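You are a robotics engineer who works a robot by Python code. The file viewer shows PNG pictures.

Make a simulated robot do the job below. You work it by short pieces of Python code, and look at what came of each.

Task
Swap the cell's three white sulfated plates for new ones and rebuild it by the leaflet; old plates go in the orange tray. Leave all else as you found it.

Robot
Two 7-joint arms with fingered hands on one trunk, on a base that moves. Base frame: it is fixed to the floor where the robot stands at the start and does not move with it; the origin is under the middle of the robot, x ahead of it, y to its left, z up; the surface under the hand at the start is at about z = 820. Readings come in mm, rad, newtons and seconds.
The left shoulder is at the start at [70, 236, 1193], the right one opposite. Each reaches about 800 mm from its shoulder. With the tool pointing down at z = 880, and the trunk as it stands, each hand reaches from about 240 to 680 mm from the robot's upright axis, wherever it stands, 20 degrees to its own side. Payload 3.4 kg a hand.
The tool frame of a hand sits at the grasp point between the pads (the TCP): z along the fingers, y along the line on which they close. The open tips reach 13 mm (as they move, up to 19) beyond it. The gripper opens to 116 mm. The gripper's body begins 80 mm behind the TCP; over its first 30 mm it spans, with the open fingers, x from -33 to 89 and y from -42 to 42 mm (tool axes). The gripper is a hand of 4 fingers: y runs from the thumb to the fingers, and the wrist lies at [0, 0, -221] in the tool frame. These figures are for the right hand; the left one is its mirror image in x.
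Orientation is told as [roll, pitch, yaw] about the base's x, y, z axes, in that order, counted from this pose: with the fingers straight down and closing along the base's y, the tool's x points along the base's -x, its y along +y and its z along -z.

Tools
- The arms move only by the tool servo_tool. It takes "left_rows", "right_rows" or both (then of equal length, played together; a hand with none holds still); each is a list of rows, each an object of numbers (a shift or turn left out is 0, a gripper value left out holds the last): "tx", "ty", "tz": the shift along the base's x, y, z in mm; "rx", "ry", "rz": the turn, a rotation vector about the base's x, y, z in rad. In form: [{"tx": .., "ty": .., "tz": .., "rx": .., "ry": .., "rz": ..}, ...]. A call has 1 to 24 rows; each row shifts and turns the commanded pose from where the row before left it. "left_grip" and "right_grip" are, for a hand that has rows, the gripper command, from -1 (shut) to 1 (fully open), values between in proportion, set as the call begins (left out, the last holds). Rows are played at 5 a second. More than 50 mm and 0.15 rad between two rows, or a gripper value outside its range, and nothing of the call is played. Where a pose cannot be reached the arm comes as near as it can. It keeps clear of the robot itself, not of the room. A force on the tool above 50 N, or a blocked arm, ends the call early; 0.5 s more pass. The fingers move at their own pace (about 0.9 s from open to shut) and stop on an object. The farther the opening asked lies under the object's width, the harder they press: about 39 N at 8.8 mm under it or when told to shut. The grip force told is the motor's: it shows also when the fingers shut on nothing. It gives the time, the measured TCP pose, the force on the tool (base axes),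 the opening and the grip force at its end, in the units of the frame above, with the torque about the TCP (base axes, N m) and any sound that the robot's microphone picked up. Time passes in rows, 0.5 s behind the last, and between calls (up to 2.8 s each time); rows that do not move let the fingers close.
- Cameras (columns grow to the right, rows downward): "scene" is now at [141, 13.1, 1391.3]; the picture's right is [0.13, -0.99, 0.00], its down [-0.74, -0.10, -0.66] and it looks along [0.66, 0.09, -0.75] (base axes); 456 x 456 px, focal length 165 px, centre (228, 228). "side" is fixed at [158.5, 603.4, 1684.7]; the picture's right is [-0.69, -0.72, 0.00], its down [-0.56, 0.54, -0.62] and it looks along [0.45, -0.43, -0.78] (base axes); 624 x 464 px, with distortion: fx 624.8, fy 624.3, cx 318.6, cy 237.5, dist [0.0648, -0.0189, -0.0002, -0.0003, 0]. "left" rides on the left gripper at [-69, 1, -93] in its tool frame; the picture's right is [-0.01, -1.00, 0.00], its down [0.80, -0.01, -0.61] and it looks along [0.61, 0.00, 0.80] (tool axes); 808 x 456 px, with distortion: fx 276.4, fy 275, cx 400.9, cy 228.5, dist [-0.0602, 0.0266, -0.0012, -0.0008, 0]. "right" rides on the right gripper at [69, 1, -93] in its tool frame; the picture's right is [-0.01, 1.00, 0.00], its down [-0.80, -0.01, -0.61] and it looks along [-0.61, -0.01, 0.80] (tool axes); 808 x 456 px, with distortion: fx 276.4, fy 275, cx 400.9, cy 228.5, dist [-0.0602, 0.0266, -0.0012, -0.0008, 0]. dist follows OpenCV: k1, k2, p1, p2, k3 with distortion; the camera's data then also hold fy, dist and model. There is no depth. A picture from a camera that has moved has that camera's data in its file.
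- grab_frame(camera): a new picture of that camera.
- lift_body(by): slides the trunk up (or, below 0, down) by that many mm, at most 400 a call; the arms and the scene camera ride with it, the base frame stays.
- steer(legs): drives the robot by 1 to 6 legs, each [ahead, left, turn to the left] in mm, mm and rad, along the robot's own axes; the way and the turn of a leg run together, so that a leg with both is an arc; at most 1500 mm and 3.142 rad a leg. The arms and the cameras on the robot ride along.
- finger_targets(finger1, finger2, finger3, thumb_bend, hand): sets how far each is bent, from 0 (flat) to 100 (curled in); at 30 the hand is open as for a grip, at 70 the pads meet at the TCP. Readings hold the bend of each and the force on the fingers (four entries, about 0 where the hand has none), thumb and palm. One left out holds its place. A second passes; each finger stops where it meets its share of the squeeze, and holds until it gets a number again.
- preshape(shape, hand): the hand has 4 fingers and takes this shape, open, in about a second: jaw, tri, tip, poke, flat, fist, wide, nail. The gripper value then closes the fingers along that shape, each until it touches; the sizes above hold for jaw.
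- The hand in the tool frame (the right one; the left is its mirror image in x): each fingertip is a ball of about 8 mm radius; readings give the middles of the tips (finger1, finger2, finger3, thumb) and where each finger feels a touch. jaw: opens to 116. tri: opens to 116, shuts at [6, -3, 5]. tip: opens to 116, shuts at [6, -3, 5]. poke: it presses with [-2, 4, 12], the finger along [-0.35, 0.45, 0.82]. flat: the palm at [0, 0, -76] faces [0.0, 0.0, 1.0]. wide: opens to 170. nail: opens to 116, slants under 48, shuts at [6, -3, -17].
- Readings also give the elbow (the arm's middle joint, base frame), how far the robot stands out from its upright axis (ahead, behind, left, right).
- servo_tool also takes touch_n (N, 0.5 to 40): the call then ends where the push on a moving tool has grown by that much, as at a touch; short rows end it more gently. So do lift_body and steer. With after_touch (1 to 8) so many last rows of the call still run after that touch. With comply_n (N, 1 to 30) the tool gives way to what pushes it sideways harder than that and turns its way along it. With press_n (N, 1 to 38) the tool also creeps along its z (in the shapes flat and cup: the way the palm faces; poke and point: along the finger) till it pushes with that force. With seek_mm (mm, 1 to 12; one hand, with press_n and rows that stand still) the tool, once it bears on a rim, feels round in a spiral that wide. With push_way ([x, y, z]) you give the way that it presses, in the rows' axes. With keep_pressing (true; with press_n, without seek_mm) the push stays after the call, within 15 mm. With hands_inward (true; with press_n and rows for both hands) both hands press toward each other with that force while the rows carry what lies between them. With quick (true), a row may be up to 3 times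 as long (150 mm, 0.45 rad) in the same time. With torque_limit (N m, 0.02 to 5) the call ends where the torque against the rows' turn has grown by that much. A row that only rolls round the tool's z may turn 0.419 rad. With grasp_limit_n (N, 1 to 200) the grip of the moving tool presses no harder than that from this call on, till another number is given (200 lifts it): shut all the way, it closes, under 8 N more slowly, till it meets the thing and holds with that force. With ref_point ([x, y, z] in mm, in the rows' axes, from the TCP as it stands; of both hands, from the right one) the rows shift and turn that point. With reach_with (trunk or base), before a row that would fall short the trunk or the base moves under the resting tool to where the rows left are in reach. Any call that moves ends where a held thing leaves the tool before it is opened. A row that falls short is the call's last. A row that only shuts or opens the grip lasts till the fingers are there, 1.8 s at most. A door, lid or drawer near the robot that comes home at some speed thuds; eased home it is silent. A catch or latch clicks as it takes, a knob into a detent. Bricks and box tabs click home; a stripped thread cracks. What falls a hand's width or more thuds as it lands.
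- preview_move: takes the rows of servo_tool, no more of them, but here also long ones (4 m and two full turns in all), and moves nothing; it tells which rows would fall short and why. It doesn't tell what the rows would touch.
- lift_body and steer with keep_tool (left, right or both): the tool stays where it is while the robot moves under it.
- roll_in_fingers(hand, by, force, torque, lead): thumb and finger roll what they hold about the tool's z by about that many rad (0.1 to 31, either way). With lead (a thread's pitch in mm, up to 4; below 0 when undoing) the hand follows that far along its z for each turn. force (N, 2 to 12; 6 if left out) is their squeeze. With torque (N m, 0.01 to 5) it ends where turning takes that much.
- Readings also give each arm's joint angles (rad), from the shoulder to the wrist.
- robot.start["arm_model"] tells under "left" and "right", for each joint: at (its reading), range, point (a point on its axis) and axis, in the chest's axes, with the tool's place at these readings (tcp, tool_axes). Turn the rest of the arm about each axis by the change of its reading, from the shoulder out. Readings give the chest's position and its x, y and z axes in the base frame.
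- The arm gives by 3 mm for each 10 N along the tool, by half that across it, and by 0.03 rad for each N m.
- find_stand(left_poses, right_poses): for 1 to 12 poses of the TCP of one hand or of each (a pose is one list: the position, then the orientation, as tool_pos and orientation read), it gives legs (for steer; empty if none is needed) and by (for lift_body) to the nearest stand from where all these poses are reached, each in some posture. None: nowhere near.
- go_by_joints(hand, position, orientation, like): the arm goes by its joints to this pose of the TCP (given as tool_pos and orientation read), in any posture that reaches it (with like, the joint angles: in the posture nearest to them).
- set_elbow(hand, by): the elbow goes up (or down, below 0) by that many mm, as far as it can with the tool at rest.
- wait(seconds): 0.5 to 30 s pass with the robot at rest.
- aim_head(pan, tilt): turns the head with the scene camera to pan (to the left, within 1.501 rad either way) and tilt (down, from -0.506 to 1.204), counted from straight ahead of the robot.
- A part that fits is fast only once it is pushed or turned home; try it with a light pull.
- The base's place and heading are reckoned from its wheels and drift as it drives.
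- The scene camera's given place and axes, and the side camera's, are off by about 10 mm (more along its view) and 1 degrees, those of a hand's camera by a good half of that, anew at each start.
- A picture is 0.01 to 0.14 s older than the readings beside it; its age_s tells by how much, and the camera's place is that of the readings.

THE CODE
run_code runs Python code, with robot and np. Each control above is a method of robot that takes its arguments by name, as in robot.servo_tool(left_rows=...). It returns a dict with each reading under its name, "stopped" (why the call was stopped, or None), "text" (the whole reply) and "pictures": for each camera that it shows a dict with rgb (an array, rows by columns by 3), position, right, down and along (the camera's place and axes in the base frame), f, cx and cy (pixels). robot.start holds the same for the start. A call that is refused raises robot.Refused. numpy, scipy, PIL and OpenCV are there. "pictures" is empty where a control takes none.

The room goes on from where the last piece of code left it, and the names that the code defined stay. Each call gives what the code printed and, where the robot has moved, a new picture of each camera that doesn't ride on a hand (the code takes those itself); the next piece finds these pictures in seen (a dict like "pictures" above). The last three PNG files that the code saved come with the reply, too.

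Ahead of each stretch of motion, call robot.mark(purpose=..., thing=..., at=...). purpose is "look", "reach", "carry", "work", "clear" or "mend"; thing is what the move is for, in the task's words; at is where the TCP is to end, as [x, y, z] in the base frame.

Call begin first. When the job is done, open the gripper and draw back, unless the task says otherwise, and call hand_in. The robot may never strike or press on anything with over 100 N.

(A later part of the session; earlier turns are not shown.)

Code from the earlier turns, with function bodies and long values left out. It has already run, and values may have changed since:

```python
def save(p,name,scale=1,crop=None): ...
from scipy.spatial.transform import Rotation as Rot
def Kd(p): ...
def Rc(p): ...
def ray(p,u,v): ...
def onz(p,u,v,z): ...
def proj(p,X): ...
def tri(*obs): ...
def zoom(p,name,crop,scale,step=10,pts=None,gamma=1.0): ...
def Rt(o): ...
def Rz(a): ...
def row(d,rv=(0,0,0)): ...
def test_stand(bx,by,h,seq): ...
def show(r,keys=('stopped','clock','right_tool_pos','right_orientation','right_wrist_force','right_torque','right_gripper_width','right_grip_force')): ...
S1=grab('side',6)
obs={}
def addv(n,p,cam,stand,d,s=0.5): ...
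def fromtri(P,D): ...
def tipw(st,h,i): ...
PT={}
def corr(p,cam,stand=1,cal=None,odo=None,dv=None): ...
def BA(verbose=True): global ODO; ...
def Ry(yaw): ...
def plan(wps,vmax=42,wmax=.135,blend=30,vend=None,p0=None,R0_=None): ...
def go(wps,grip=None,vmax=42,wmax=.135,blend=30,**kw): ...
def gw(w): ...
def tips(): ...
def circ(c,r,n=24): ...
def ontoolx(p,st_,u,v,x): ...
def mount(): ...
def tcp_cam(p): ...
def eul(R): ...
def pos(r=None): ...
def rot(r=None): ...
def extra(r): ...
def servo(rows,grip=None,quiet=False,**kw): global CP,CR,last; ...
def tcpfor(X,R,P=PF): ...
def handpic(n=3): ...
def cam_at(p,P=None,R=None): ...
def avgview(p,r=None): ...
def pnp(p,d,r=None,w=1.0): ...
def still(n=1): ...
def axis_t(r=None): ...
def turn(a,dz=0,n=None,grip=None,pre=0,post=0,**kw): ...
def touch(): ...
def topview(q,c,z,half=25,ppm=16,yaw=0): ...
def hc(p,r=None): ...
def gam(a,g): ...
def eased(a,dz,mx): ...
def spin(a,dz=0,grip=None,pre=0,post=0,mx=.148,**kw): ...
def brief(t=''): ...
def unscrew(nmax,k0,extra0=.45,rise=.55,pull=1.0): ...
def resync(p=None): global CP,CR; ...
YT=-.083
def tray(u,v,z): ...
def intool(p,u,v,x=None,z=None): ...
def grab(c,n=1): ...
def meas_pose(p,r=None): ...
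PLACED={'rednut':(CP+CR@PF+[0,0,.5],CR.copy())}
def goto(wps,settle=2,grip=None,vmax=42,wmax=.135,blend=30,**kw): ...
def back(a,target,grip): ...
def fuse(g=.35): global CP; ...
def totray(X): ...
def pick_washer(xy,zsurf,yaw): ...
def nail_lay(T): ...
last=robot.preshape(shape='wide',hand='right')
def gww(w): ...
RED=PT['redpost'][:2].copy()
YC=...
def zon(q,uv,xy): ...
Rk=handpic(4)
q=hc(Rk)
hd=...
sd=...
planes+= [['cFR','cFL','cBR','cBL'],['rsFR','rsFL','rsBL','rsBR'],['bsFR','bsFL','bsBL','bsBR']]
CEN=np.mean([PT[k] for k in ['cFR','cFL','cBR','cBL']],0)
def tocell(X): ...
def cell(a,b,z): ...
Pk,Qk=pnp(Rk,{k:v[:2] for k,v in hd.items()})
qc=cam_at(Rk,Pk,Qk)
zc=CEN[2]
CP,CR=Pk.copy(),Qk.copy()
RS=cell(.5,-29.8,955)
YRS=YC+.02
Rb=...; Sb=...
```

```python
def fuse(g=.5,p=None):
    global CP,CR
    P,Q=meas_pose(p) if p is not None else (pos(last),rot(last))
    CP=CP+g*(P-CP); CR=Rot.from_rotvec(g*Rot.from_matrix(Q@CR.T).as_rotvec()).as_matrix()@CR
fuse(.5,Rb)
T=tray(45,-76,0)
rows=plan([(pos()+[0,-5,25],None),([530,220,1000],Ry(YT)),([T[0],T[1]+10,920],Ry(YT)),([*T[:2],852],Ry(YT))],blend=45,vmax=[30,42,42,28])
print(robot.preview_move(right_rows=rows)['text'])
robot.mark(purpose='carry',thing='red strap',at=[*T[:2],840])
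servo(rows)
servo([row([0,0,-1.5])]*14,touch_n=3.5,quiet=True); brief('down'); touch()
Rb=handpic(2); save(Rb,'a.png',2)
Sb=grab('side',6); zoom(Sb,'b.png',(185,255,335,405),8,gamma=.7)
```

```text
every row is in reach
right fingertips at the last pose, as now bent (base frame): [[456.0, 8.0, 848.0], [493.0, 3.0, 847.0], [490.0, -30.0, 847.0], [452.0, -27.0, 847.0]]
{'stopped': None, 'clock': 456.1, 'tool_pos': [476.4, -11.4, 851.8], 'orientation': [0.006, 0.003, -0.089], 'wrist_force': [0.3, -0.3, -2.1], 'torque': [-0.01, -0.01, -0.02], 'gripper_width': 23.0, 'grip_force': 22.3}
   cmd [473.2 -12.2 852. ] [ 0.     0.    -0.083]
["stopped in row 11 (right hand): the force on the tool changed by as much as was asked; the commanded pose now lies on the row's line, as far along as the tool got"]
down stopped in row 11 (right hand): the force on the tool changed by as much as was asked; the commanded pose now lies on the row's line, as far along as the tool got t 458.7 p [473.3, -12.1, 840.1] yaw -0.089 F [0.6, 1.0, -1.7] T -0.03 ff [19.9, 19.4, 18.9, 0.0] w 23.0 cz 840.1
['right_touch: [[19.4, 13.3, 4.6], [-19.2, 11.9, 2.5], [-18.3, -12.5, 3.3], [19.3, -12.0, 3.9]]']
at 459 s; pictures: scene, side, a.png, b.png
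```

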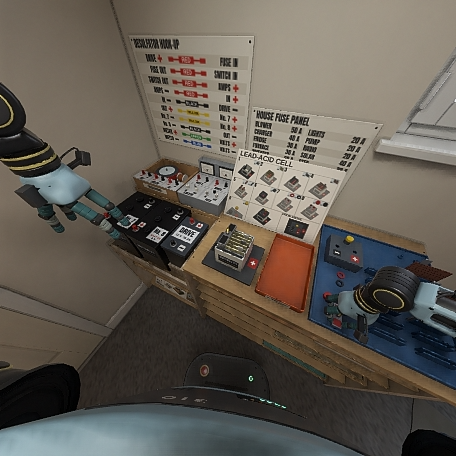

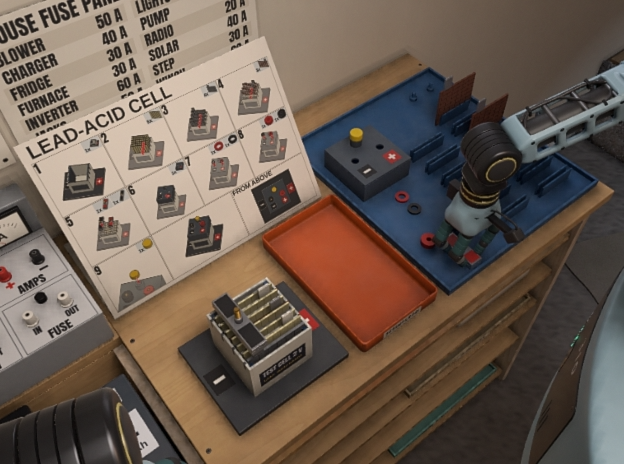

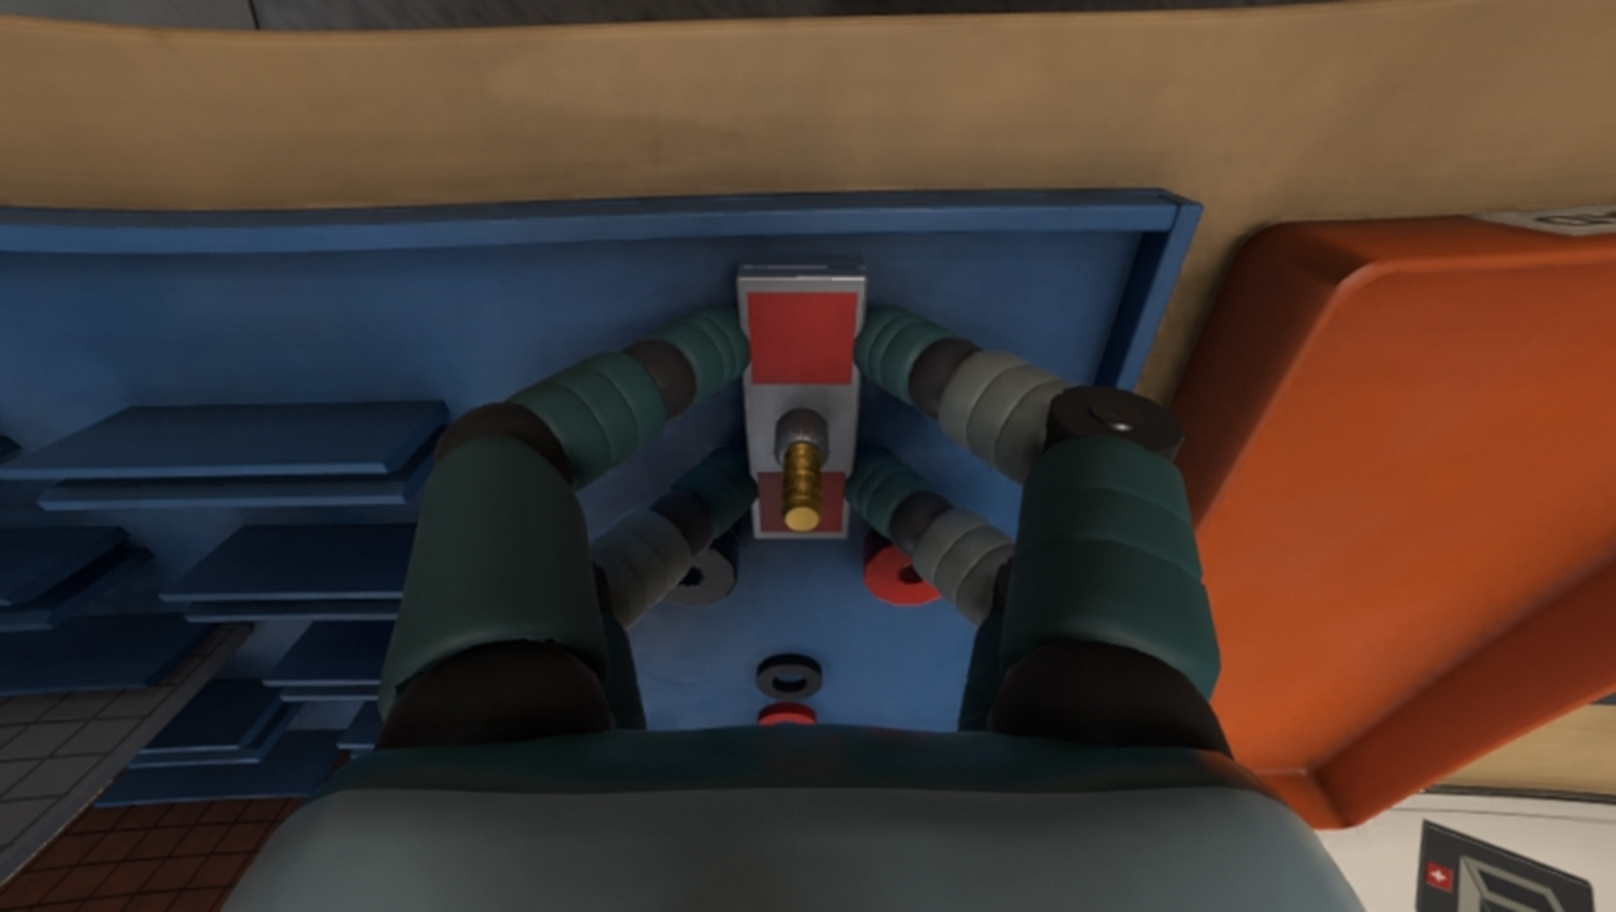

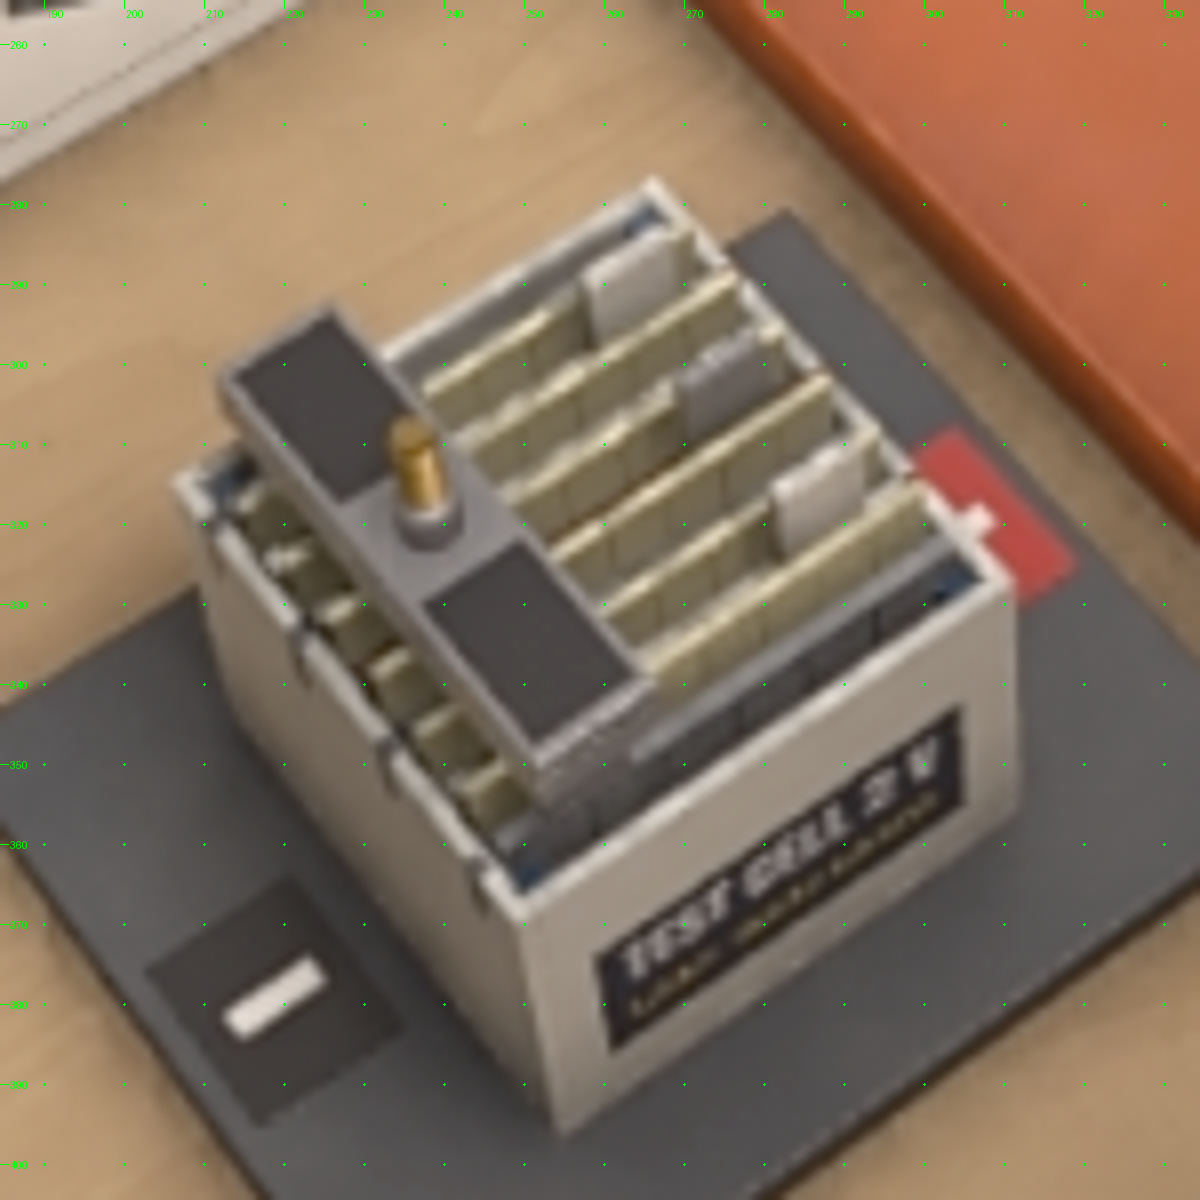

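```python
fuse(.5,Rb); Rrs2=Rb
robot.mark(purpose='clear',thing='red strap',at=(pos()+[0,0,50]).tolist())
servo([row([0,0,-.7])]+still(1),grip=gww(36),quiet=True)
PLACED['rs']=(CP.copy(),CR.copy())
BS=cell(-.3,29.8,955); YBS=YC+.02
robot.mark(purpose='reach',thing='black strap',at=BS.tolist())
goto([(pos()+[0,0,70],Ry(YT)),([520,220,1030],Ry(YT)),(BS+[0,0,75],Ry(YBS)),(BS+[0,0,45],Ry(YBS))],blend=35)
Rk=handpic(4); q=hc(Rk)
zoom(Rk,'a.png',(230,40,500,290),5.5,gamma=.7,pts=proj(q,[PT[k] for k in ['blkpost','bsFR','bsFL','bsBL','bsBR','cFL','cFR','cBR','cBL']]))
```

```text
{'stopped': None, 'clock': 464.5, 'tool_pos': [561.6, 381.8, 999.8], 'orientation': [-0.002, -0.001, -0.064], 'wrist_force': [-0.5, 0.0, 0.8], 'torque': [0.02, 0.01, -0.02], 'gripper_width': 35.9, 'grip_force': 0.0}
   cmd [ 560.1  385.3 1000. ] [ 0.     0.    -0.064]
at 464 s; pictures: scene, side, a.png
```

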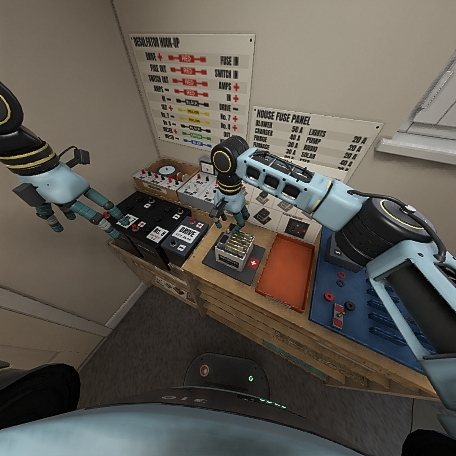

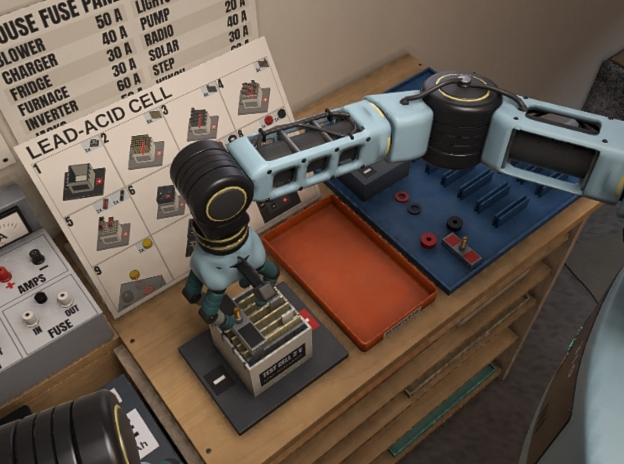

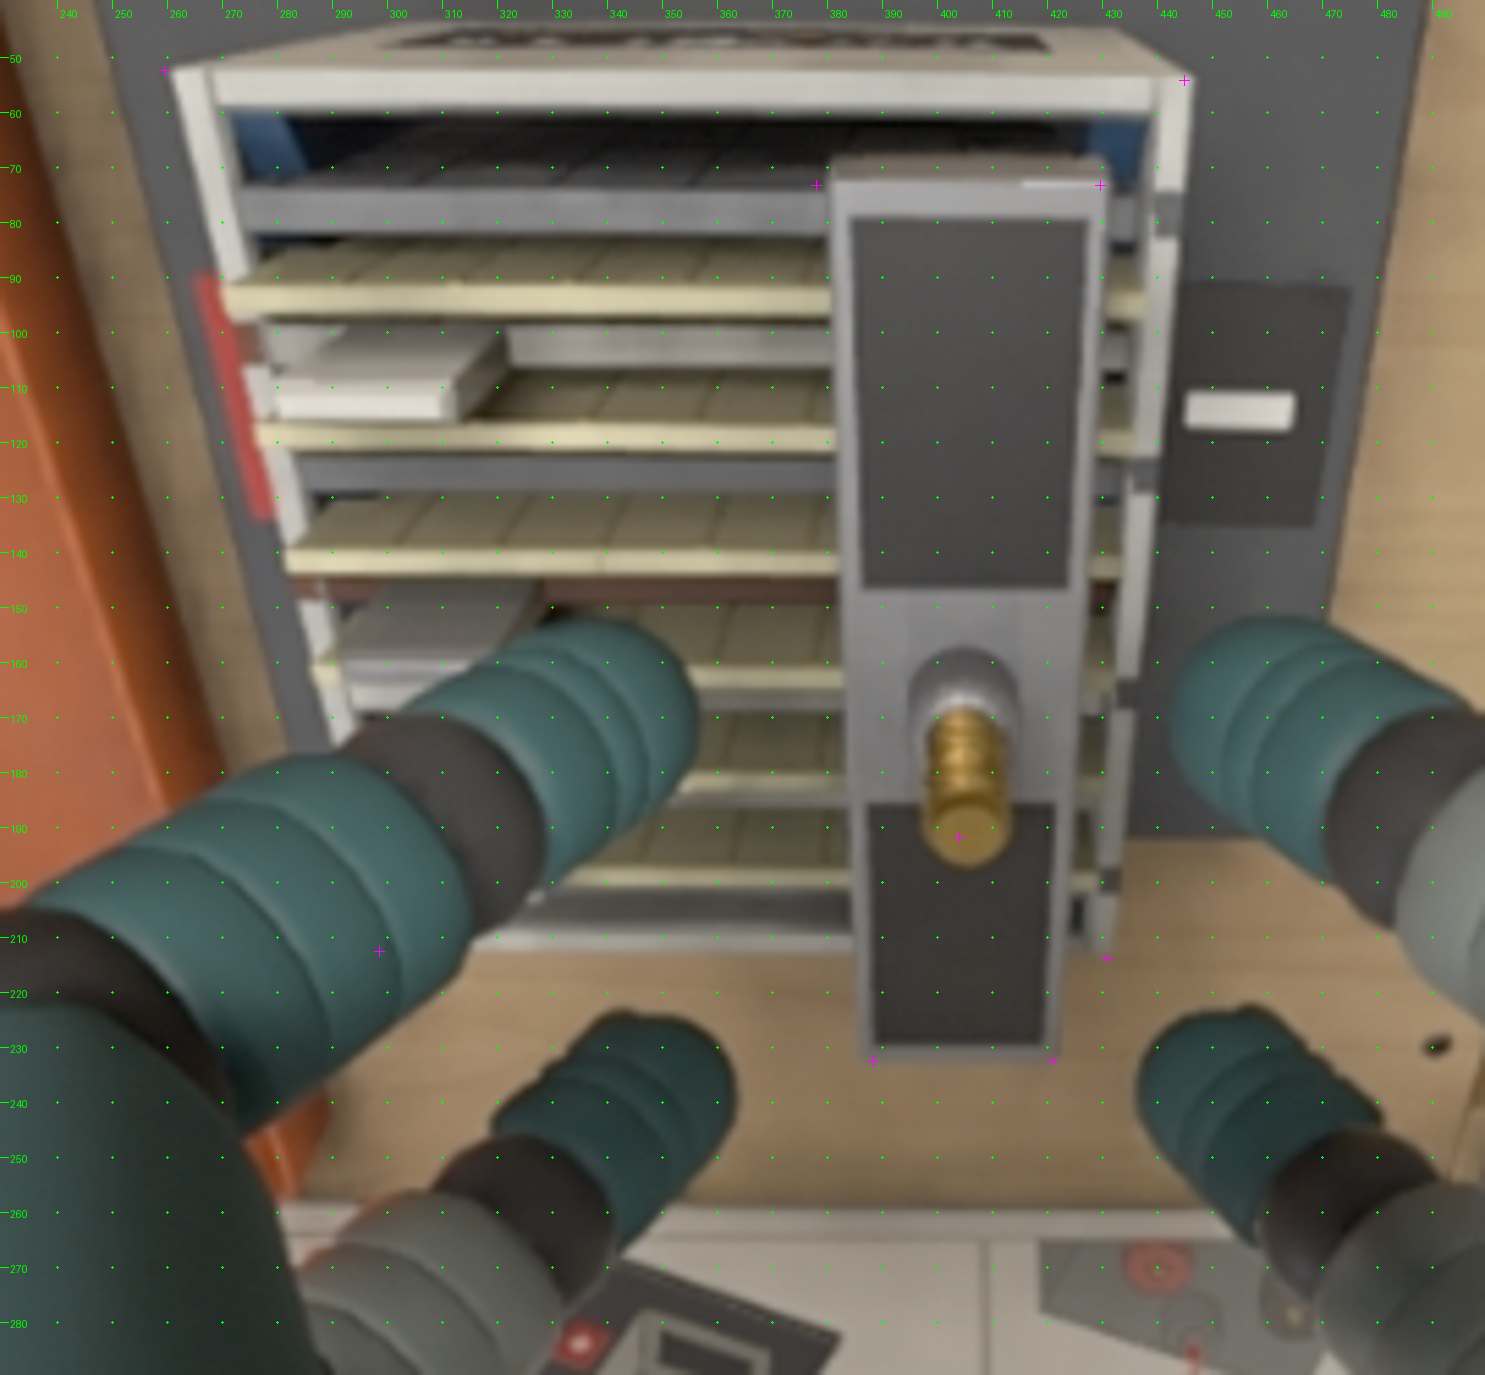

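```python
Rcell2=Rk
hd={'blkpost':(405.5,191.7),'base-':(455,114.2),'screwB':(490.7,229.7),'cFR':(260.5,52.3),'cFL':(446.5,53.5),'cBL':(432.3,213),'bsFR':(380.7,72.3),'bsFL':(431.3,72.3),'bsBL':(422.3,232.7),'bsBR':(385.8,232.7)}
obs.pop(('Rc1','bsBR'))
addv('Rc2',avgview(Rk),'right',1,hd); BA(False)
CEN=np.mean([PT[k] for k in ['cFR','cFL','cBR','cBL']],0); print(CEN,{k:tocell(PT[k]).round(1).tolist() for k in PT if k[:2] in('bs','cF','cB') or 'post' in k})
CP,CR=pnp(Rk,hd); qc2=cam_at(Rk); print(CP,eul(CR))
BS=np.mean([PT[k] for k in ['bsFR','bsFL','bsBR','bsBL']],0); YBS=np.arctan2(*(PT['bsBL']+PT['bsBR']-PT['bsFL']-PT['bsFR'])[1::-1]); print(BS,YBS)
print('lug2 top',tri((qc2,279.5,113.5),(corr(Sb,'side',None),292,310.5)),tri((qc2,310.5,113.5),(corr(Sb,'side',None),281.3,317.5)))
go([(BS+[0,0,.7],Ry(YBS))],vmax=16,touch_n=8)
if not last['stopped']:
    servo(still(4),grip=gww(8),grasp_limit_n=22,quiet=True); brief('shut'); touch()
    Rbs=handpic(2); BSPOSE=meas_pose(Rbs); print(BSPOSE[0],eul(BSPOSE[1]))
    robot.mark(purpose='work',thing='black strap',at=(BS+[0,0,30]).tolist())
    servo([row([0,0,1.5])]*5+[row([0,0,3])]*3+still(2),touch_n=15,quiet=True); brief('lift'); touch()
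    Rb=handpic(2); save(Rb,'b.png',3,(200,60,550,330))
```

```text
[557.76965241 355.7534585  922.20126467] {'blkpost': [0.7, 29.4, 982.1], 'redpost': [1.4, -30.1, 982.4], 'cBL': [53.9, 52.4, 922.2], 'cBR': [54.5, -52.2, 922.2], 'bsBL': [48.3, 42.3, 954.1], 'bsBR': [48.9, 17.6, 954.0], 'bsFL': [-48.6, 41.0, 954.1], 'bsFR': [-48.3, 16.7, 953.9], 'cFL': [-54.2, 51.9, 922.2], 'cFR': [-54.1, -52.1, 922.2]}
pnp shift [ 0.0786 -0.5543 -0.1173 -0.0001 -0.0002 -0.0002] res 0.4
[561.97872505 382.18807626 999.28634907] [-0.00239939  0.00045971 -0.06449786]
[560.31848153 385.05611472 954.04732072] -0.07284539665545584
lug2 top (array([528.48022758, 317.18408549, 941.55122305]), [0.4, 0.4]) (array([530.10317533, 334.93947564, 941.3908919 ]), [0.7, 0.7])
{'stopped': None, 'clock': 467.1, 'tool_pos': [559.1, 388.8, 955.3], 'orientation': [-0.004, 0.001, -0.076], 'wrist_force': [-0.4, -0.3, 0.2], 'torque': [-0.02, 0.01, 0.0], 'gripper_width': 35.9, 'grip_force': 0.0}
   cmd [560.3 385.1 954.7] [ 0.     0.    -0.073]
shut None t 468.4 p [559.1, 387.7, 953.7] yaw -0.076 F [-0.9, -1.7, 0.2] T 0.033 ff [18.9, 18.0, 19.3, 0.0] w 24.2 cz 954.7
['right_touch: [[19.5, 11.4, 4.4], [-19.8, 12.4, 3.5], [-18.3, -13.7, 3.3], [18.9, -12.8, 2.9]]']
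[559.15096101 387.61334823 953.98031434] [-0.00440663  0.00127676 -0.07501995]
lift None t 470.6 p [559.3, 389.1, 969.9] yaw -0.075 F [0.0, 0.4, -2.7] T -0.008 ff [19.4, 18.8, 18.8, 0.0] w 24.2 cz 971.2
['right_touch: [[19.3, 12.1, 3.9], [-19.2, 11.8, 3.7], [-18.4, -12.6, 3.8], [19.2, -13.0, 2.9]]']
at 471 s; pictures: scene, side, b.png
```

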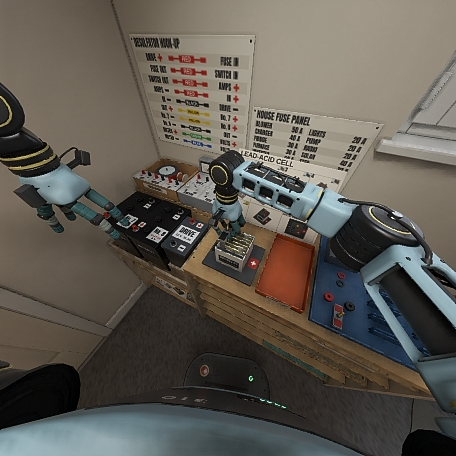

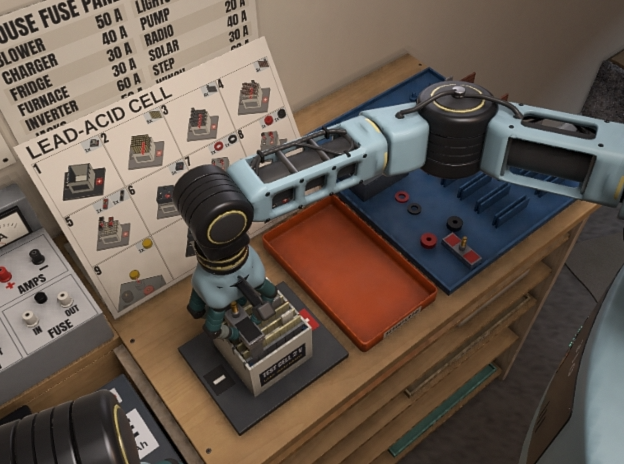

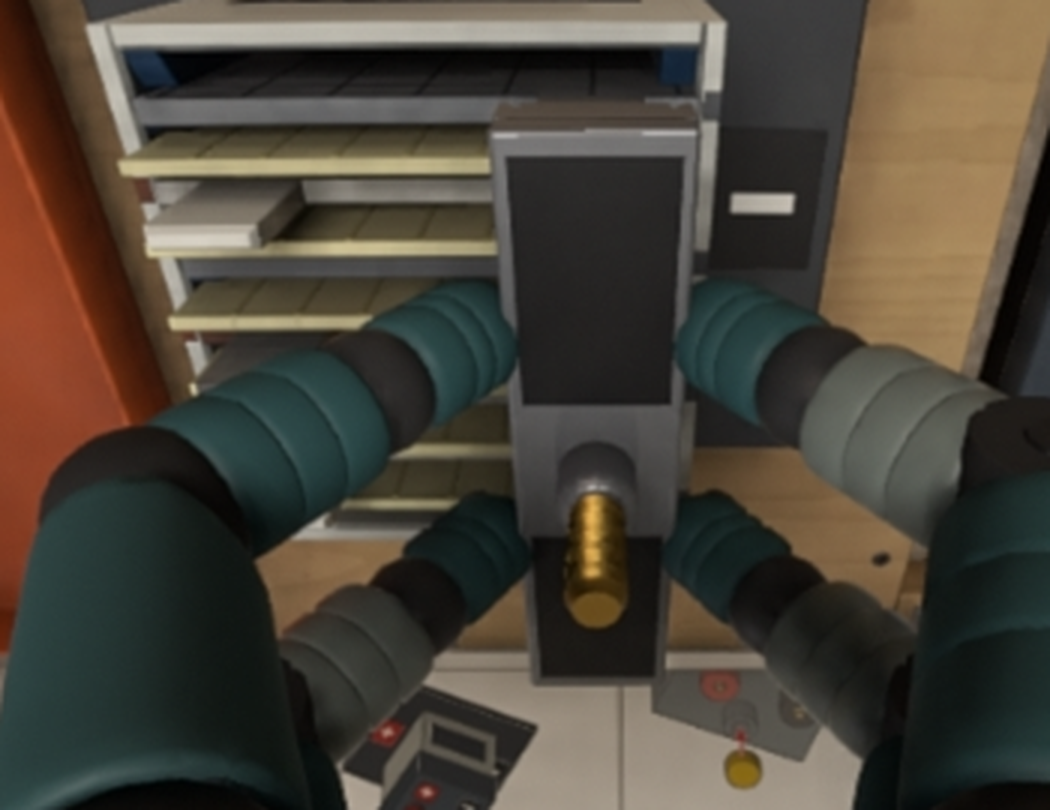

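```python
fuse(1.0,Rb)
T=tray(172,-37,0)
robot.mark(purpose='carry',thing='black strap',at=[*T[:2],840])
goto([(pos()+[0,-3,25],None),([575,240,1000],Ry(YT)),([T[0],T[1]+5,935],Ry(YT)),([*T[:2],860],Ry(YT))],blend=40,vmax=[30,42,42,26],settle=1)
Rb=handpic(1); save(Rb,'a.png',2)
Sb=grab('side',8); Sopen2=Sb; zoom(Sb,'b.png',(195,265,325,385),10,gamma=.7)
```

```text
{'stopped': None, 'clock': 474.5, 'tool_pos': [601.4, 15.6, 861.1], 'orientation': [0.003, -0.002, -0.072], 'wrist_force': [-0.1, -0.1, -2.7], 'torque': [-0.01, 0.0, -0.02], 'gripper_width': 24.2, 'grip_force': 21.0}
   cmd [603.   16.2 860. ] [ 0.     0.    -0.083]
at 475 s; pictures: scene, side, a.png, b.png
```

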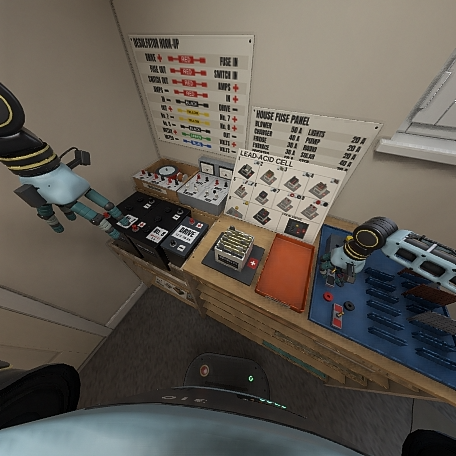

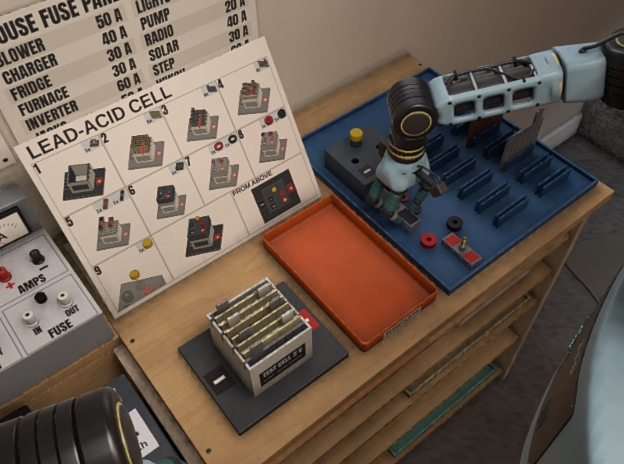

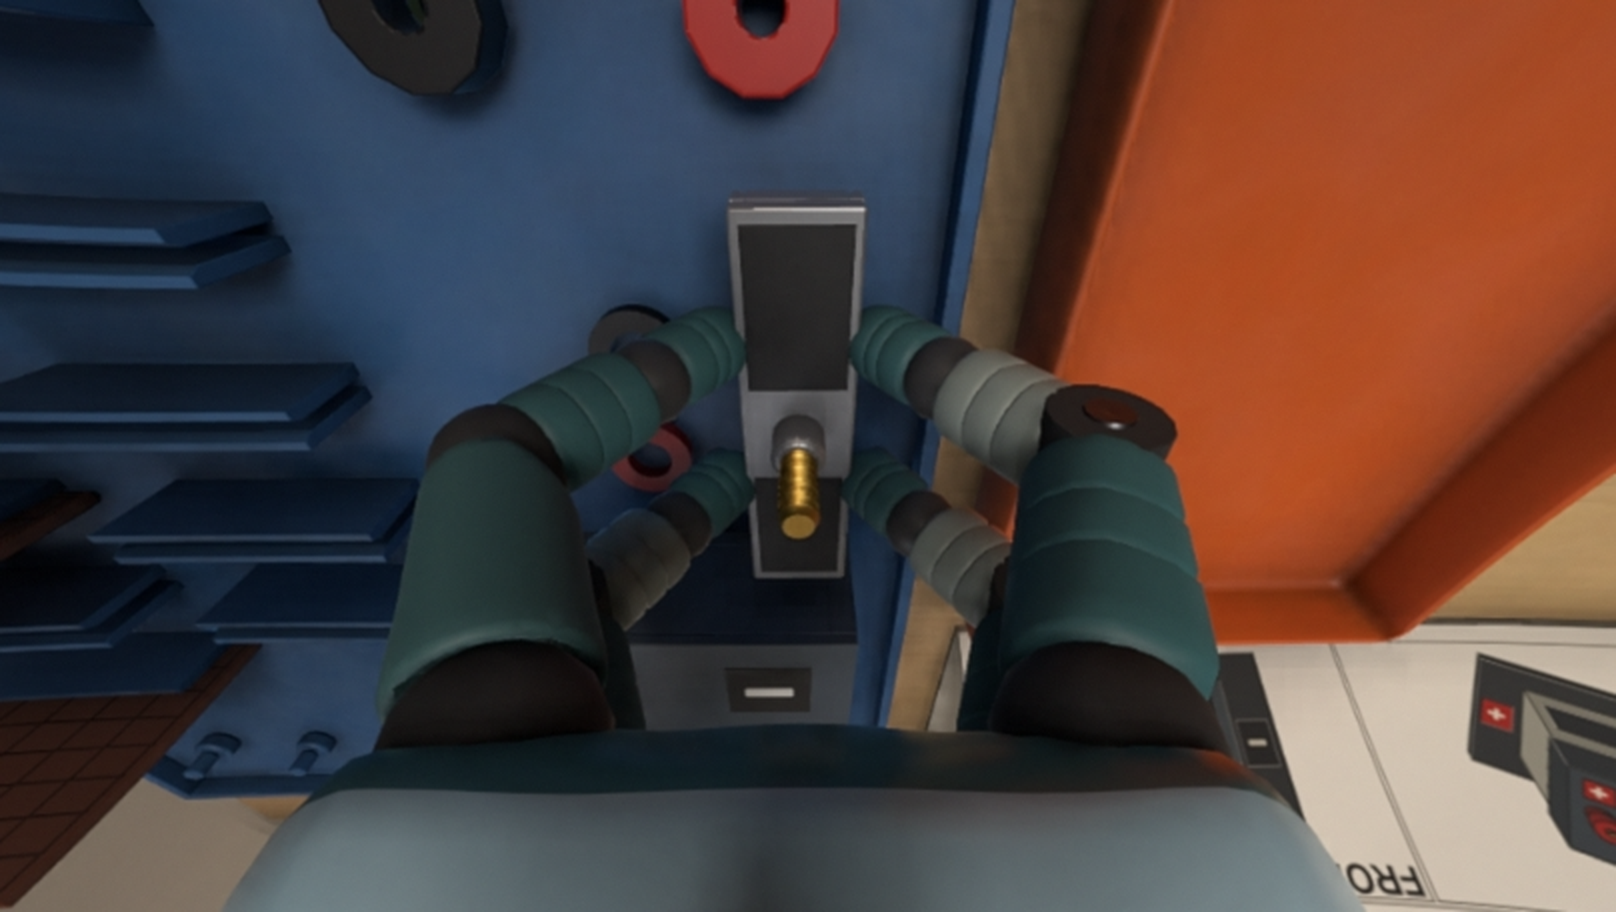

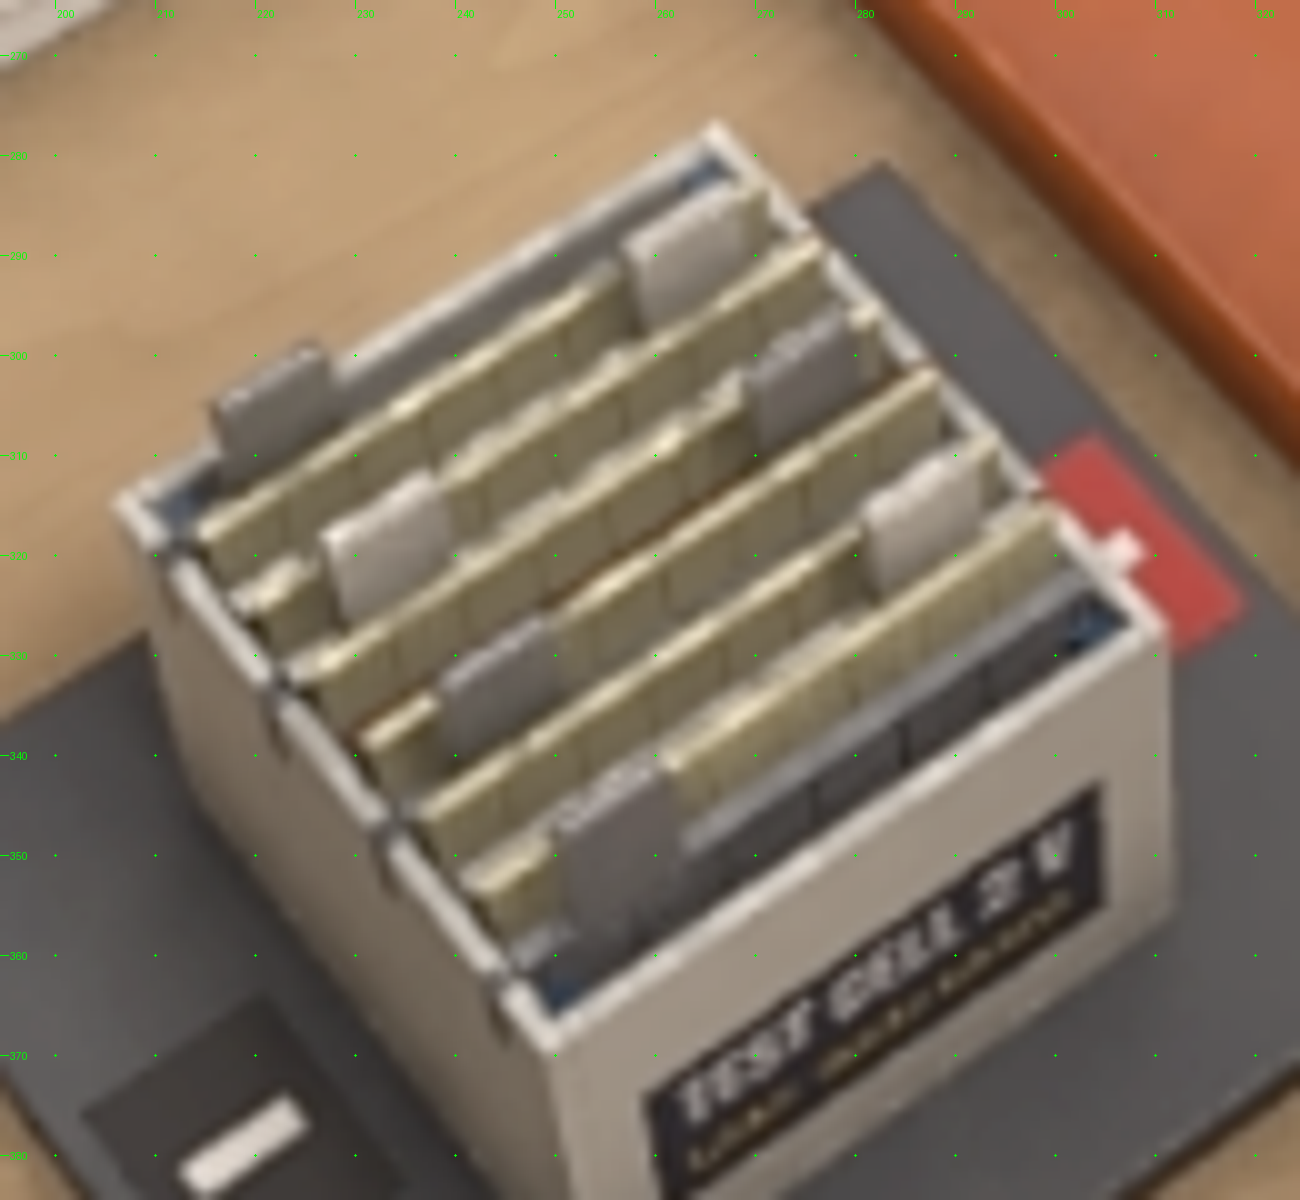

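```python
servo([row([0,0,-3])]*4+[row([0,0,-1.5])]*9,touch_n=3.5,quiet=True); brief('down'); touch()
Rbs2=handpic(2); fuse(.5,Rbs2)
qs=corr(Sopen2,'side',None)
def ona(q,uv,a):
    o,r=ray(q,*uv); o=tocell(o); r=Rz(-YC)@r; return (o+r*(a-o[0])/r[0]).round(1)
for i,(L,R_) in {7:((216,305.5),(226,299)),5:((227,318.5),(237.5,312)),3:((238.7,333),(249.3,326.3)),1:((250,347),(260.3,340)),6:((257,288.7),(267.3,282.5)),4:((269.3,301.7),(279.3,295.3)),2:((281,315.3),(291,308.8))}.items():
    a=(i-4)*13.8; print(i,ona(qs,L,a),ona(qs,R_,a))
print('sep',ona(qs,(242,352.7),-34.5),ona(qs,(299.5,315.3),-34.5),ona(qs,(214.5,317.5),34.5),'plate1 top',ona(qs,(275,340.5),-41.4))
print('hand: lug2',ona(qc2,(279.5,113.5),-27.6),ona(qc2,(310.5,113.5),-27.6),'lug4',ona(qc2,(292.5,161.5),0),'sep',ona(qc2,(340,94.2),-34.5),ona(qc2,(340,141.3),-6.9),ona(qc2,(360,182),20.7),ona(qc2,(360,199.3),34.5))
print('thick lug',ona(qc2,(295,111),-27.6)-ona(qc2,(295,115.7),-27.6), onz(qc2,295,111,946)-onz(qc2,295,115.7,946), 'plate',onz(qc2,340,73.5,924)-onz(qc2,340,82.3,924),'sep',onz(qc2,340,91.3,934)-onz(qc2,340,97.2,934))
```

```text
["stopped in row 13 (right hand): the force on the tool changed by as much as was asked; the commanded pose now lies on the row's line, as far along as the tool got"]
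down stopped in row 13 (right hand): the force on the tool changed by as much as was asked; the commanded pose now lies on the row's line, as far along as the tool got t 477.7 p [602.0, 17.0, 840.4] yaw -0.072 F [-0.5, 0.0, -3.6] T -0.019 ff [19.4, 19.4, 20.0, 0.0] w 23.9 cz 840.4
['right_touch: [[19.0, 12.5, 4.5], [-18.9, 12.1, 3.7], [-19.9, -12.9, 4.3], [18.7, -12.9, 3.2]]']
7 [ 41.4  39.5 949.6] [ 41.4  23.1 950.2]
5 [ 13.8  39.2 950.7] [ 13.8  22.3 950.3]
3 [-13.8  38.8 948.9] [-13.8  21.8 948.4]
1 [-41.4  39.2 950.6] [-41.4  22.7 950.8]
6 [ 27.6 -19.8 952.1] [ 27.6 -37.4 951.4]
4 [  0.  -21.2 950.8] [ -0.  -38.3 950.7]
2 [-27.6 -21.1 950.5] [-27.6 -38.1 950.2]
sep [-34.5  48.9 936.1] [-34.5 -46.9 933. ] [ 34.5  48.4 936. ] plate1 top [-41.4   0.7 924.7]
hand: lug2 [-27.6 -38.4 948.5] [-27.6 -21.6 948.4] lug4 [  0.  -37.3 948.6] sep [-34.5  -7.6 934.1] [ -6.9 -10.9 933.1] [ 20.7  -0.3 934.6] [ 34.5  -1.3 934.4]
thick lug [ 0.  -2.9 -9.5] [-2.43117825  0.7236222   0.        ] plate [-4.56956201  0.9047223   0.        ] sep [-3.07301625  0.60952423  0.        ]
at 478 s; pictures: scene, side
```

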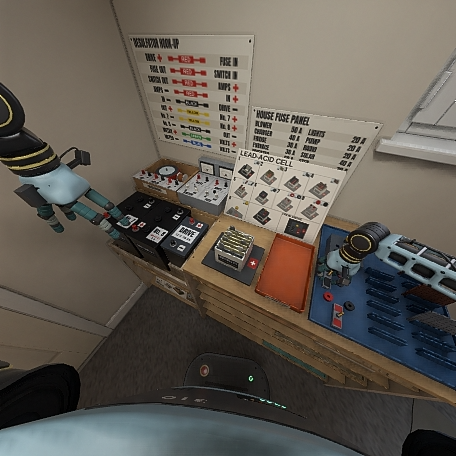

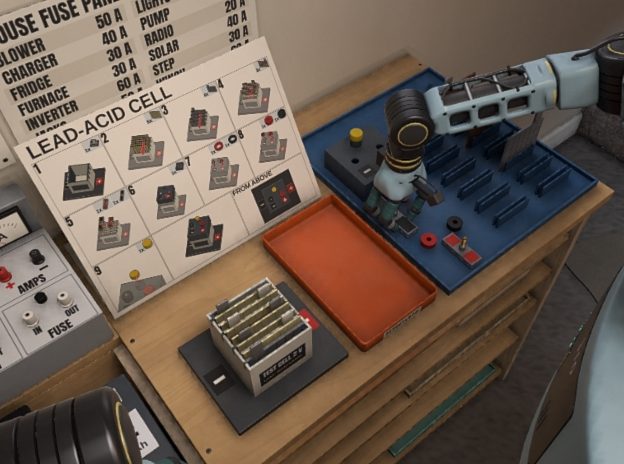

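```python
robot.mark(purpose='clear',thing='black strap',at=(pos()+[0,0,50]).tolist())
servo([row([0,0,-1])]+still(1),grip=gww(31),quiet=True)
PLACED['bs']=(CP.copy(),CR.copy())
PN=np.array([19,0,4.3])
def lug(i): return cell((i-4)*13.8,30 if i%2 else -30,943.5)
robot.mark(purpose='reach',thing='white plate 5',at=tcpfor(lug(5),Ry(YC),PN).tolist())
L=tcpfor(lug(5),Ry(YC),PN)
goto([(pos()+[0,0,75],Ry(YT)),([595,230,1020],Ry(YC)),(L+[0,0,62],Ry(YC)),(L+[0,0,20],Ry(YC))],blend=28,vmax=[36,42,42,12])
Rk=handpic(4); q=hc(Rk)
def lugpts(i): return [cell((i-4)*13.8,s*(1 if i%2 else -1),949) for s in (21.5,38.5)]
zoom(Rk,'a.png',(230,0,520,270),5.3,gamma=.7,pts=proj(q,[PT[k] for k in ['cFL','cFR','cBR','cBL']]+sum([lugpts(i) for i in range(1,8)],[])))
print(meas_pose(Rk)[0])
```

```text
{'stopped': None, 'clock': 483.1, 'tool_pos': [592.1, 382.2, 966.0], 'orientation': [0.0, 0.004, -0.091], 'wrist_force': [-0.1, 0.6, -0.3], 'torque': [-0.02, 0.02, 0.0], 'gripper_width': 30.6, 'grip_force': 0.0}
   cmd [593.  382.9 967.8] [ 0.     0.    -0.084]
[591.96163238 381.81444159 966.16877933]
at 483 s; pictures: scene, side, a.png
```

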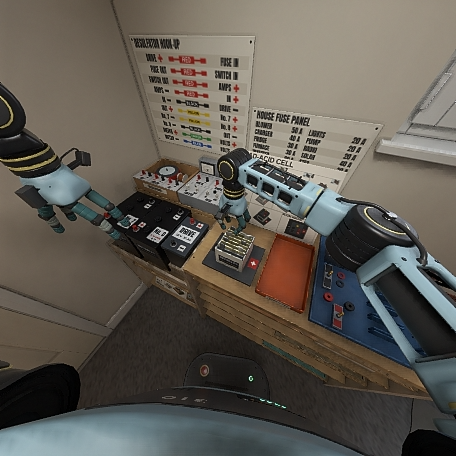

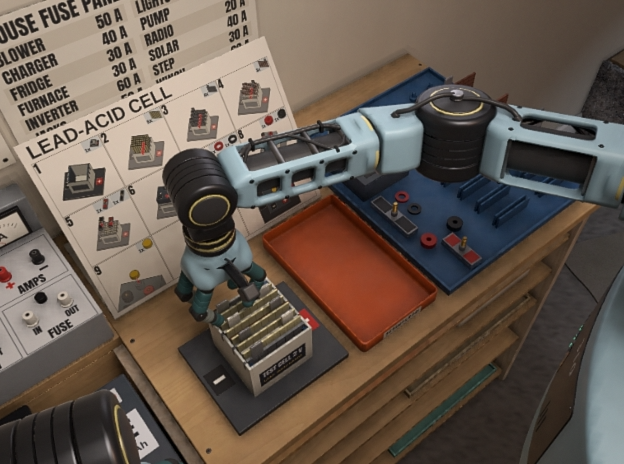

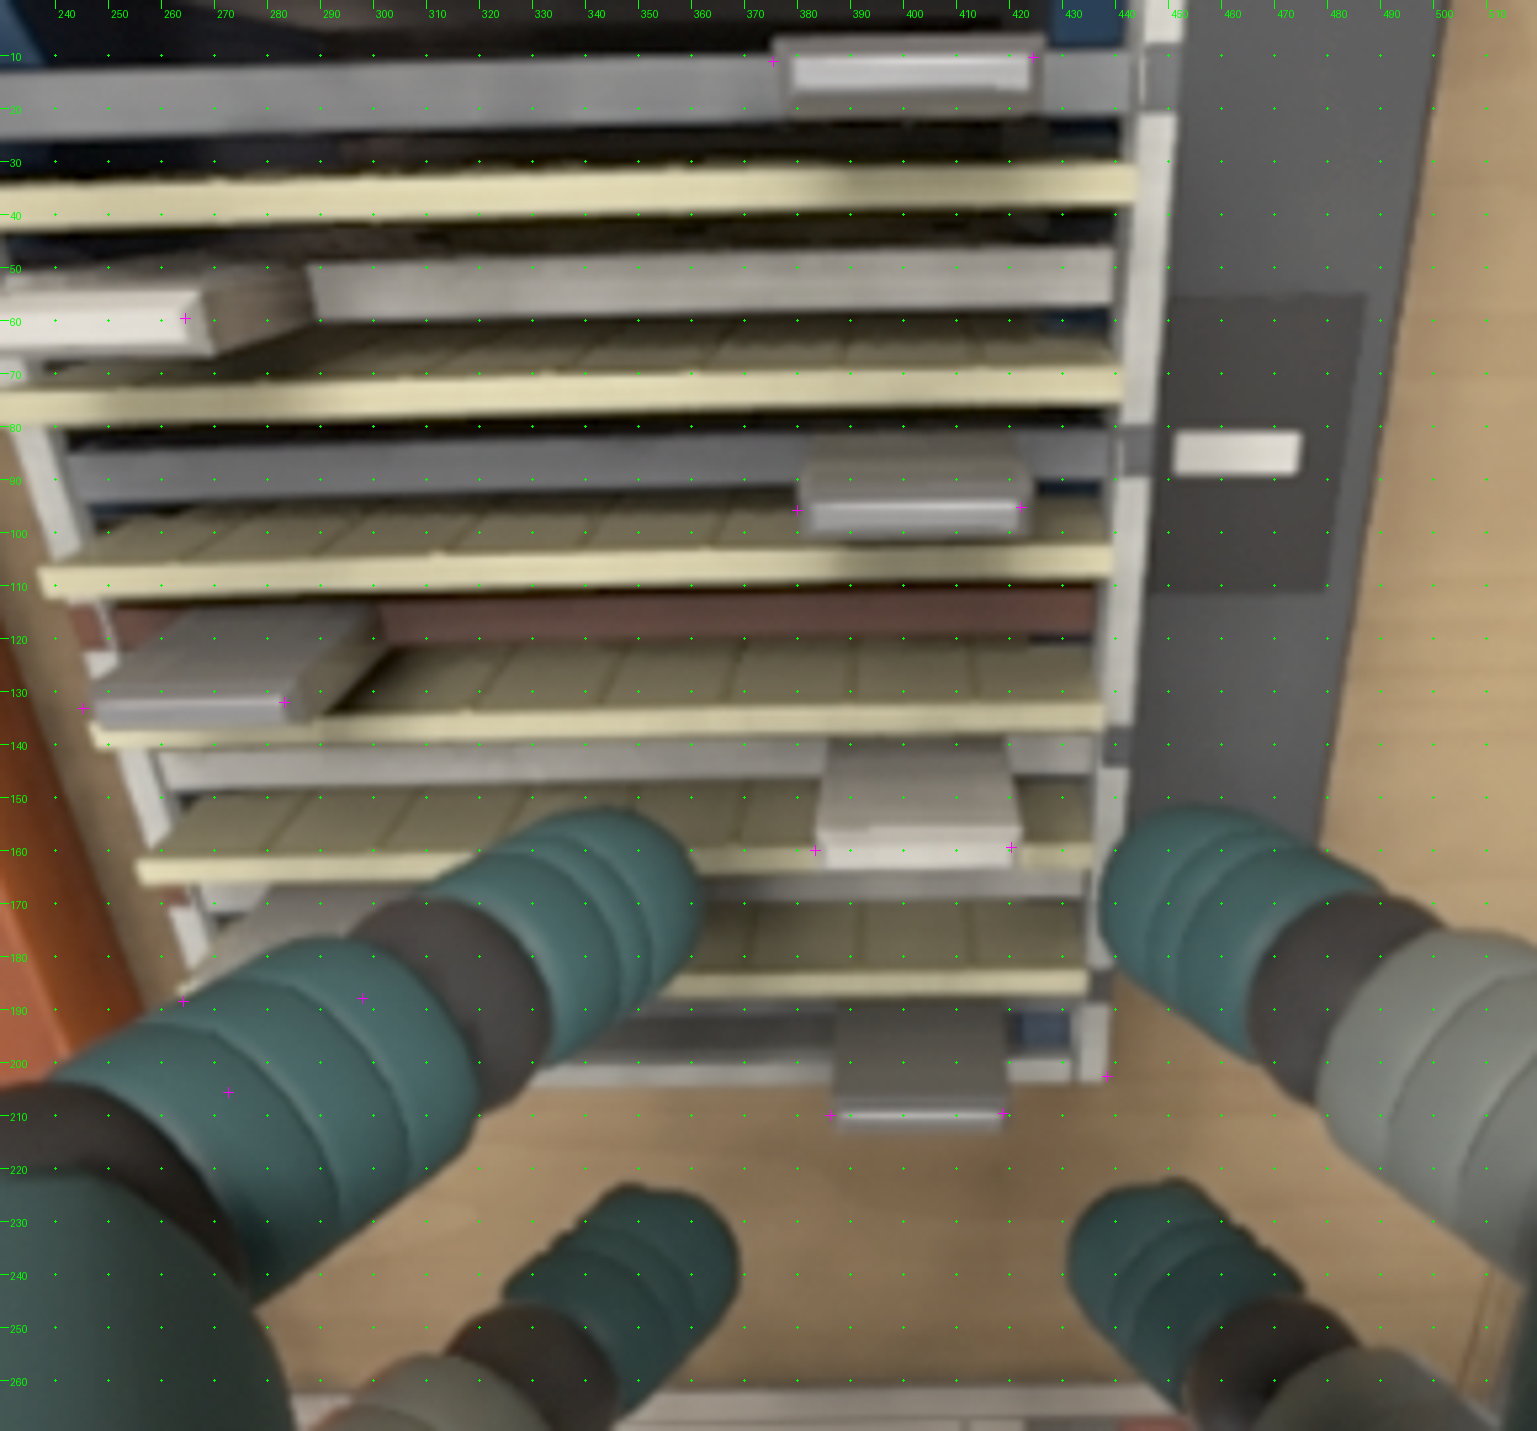

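```python
def markpt(i): return tuple(cell((i-4)*13.8,50.2 if i%2 else -50.2,922.2))
def lugtop(i): return tuple(cell((i-4)*13.8,30 if i%2 else -30,949))
P,Q=pnp(Rk,{'base-':(463,85),'cBL':(438.5,203.3),markpt(1):(448.3,14.3),markpt(3):(443.5,84.6),markpt(5):(440,140.3),markpt(7):(436.7,185.6),markpt(4):(246,118)})
q=cam_at(Rk,P,Q); lt=onz(q,402.7,159.8,949); print(P,eul(Q),tocell(lt),'in tool',Q.T@(lt-P))
for i,uv in {1:(401.3,13.3),3:(402,95.3),7:(403,210),4:(266,132)}.items(): print(i,tocell(onz(q,*uv,949)).round(1))
def fingers(**kw):
    global last
    last=robot.finger_targets(hand='right',**kw); extra(last); return last
d=np.array([lt[0],lt[1],943.5])-(P+Q@PN); print(d)
go([(pos()+d,None)],vmax=10,touch_n=6)
if not last['stopped']:
    fingers(finger1=80,thumb_bend=80); brief('pinch'); touch(); tips()
    Rb=handpic(2); save(Rb,'b.png',4,(280,60,540,280))
```

```text
pnp shift [-0.3629 -0.204  -0.6019  0.0001 -0.0005  0.0005] res 0.6
[591.59877098 381.61040253 965.56690827] [-0.00022559  0.0038787  -0.09073937] [ 13.27029228  30.12376752 949.        ] in tool [18.21660678  1.400736   16.63737443]
1 [-41.   30.2 949. ]
3 [-14.3  30.1 949. ]
7 [ 40.8  30.  949. ]
4 [ -0.7 -29.  949. ]
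[  0.85918262   1.32555131 -17.84063585]
{'stopped': None, 'clock': 484.4, 'tool_pos': [593.5, 383.3, 949.6], 'orientation': [-0.001, 0.006, -0.091], 'wrist_force': [0.3, 0.2, -0.3], 'torque': [0.0, -0.02, 0.0], 'gripper_width': 30.6, 'grip_force': 0.1}
   cmd [593.8 384.2 950. ] [ 0.     0.    -0.084]
pinch None t 485.4 p [592.7, 380.3, 947.5] yaw -0.09 F [-0.4, -4.9, -0.3] T 0.193 ff [9.0, 0.0, 0.0, 0.0] w 13.5 cz 950.0
['right_touch: [[18.7, 13.1, 3.8], -, -, [19.1, -4.9, 3.9]]']
tips [[18.8, 17.1, 3.5], [-19.2, 22.2, 4.8], [-18.6, -23.0, 4.3], [19.2, -11.2, 4.2]] bend [63.0, 60.0, 59.0, 67.0] ff [9.0, 0.0, 0.0, 0.0, 14.0, 0.0]
at 485 s; pictures: scene, side, b.png
```

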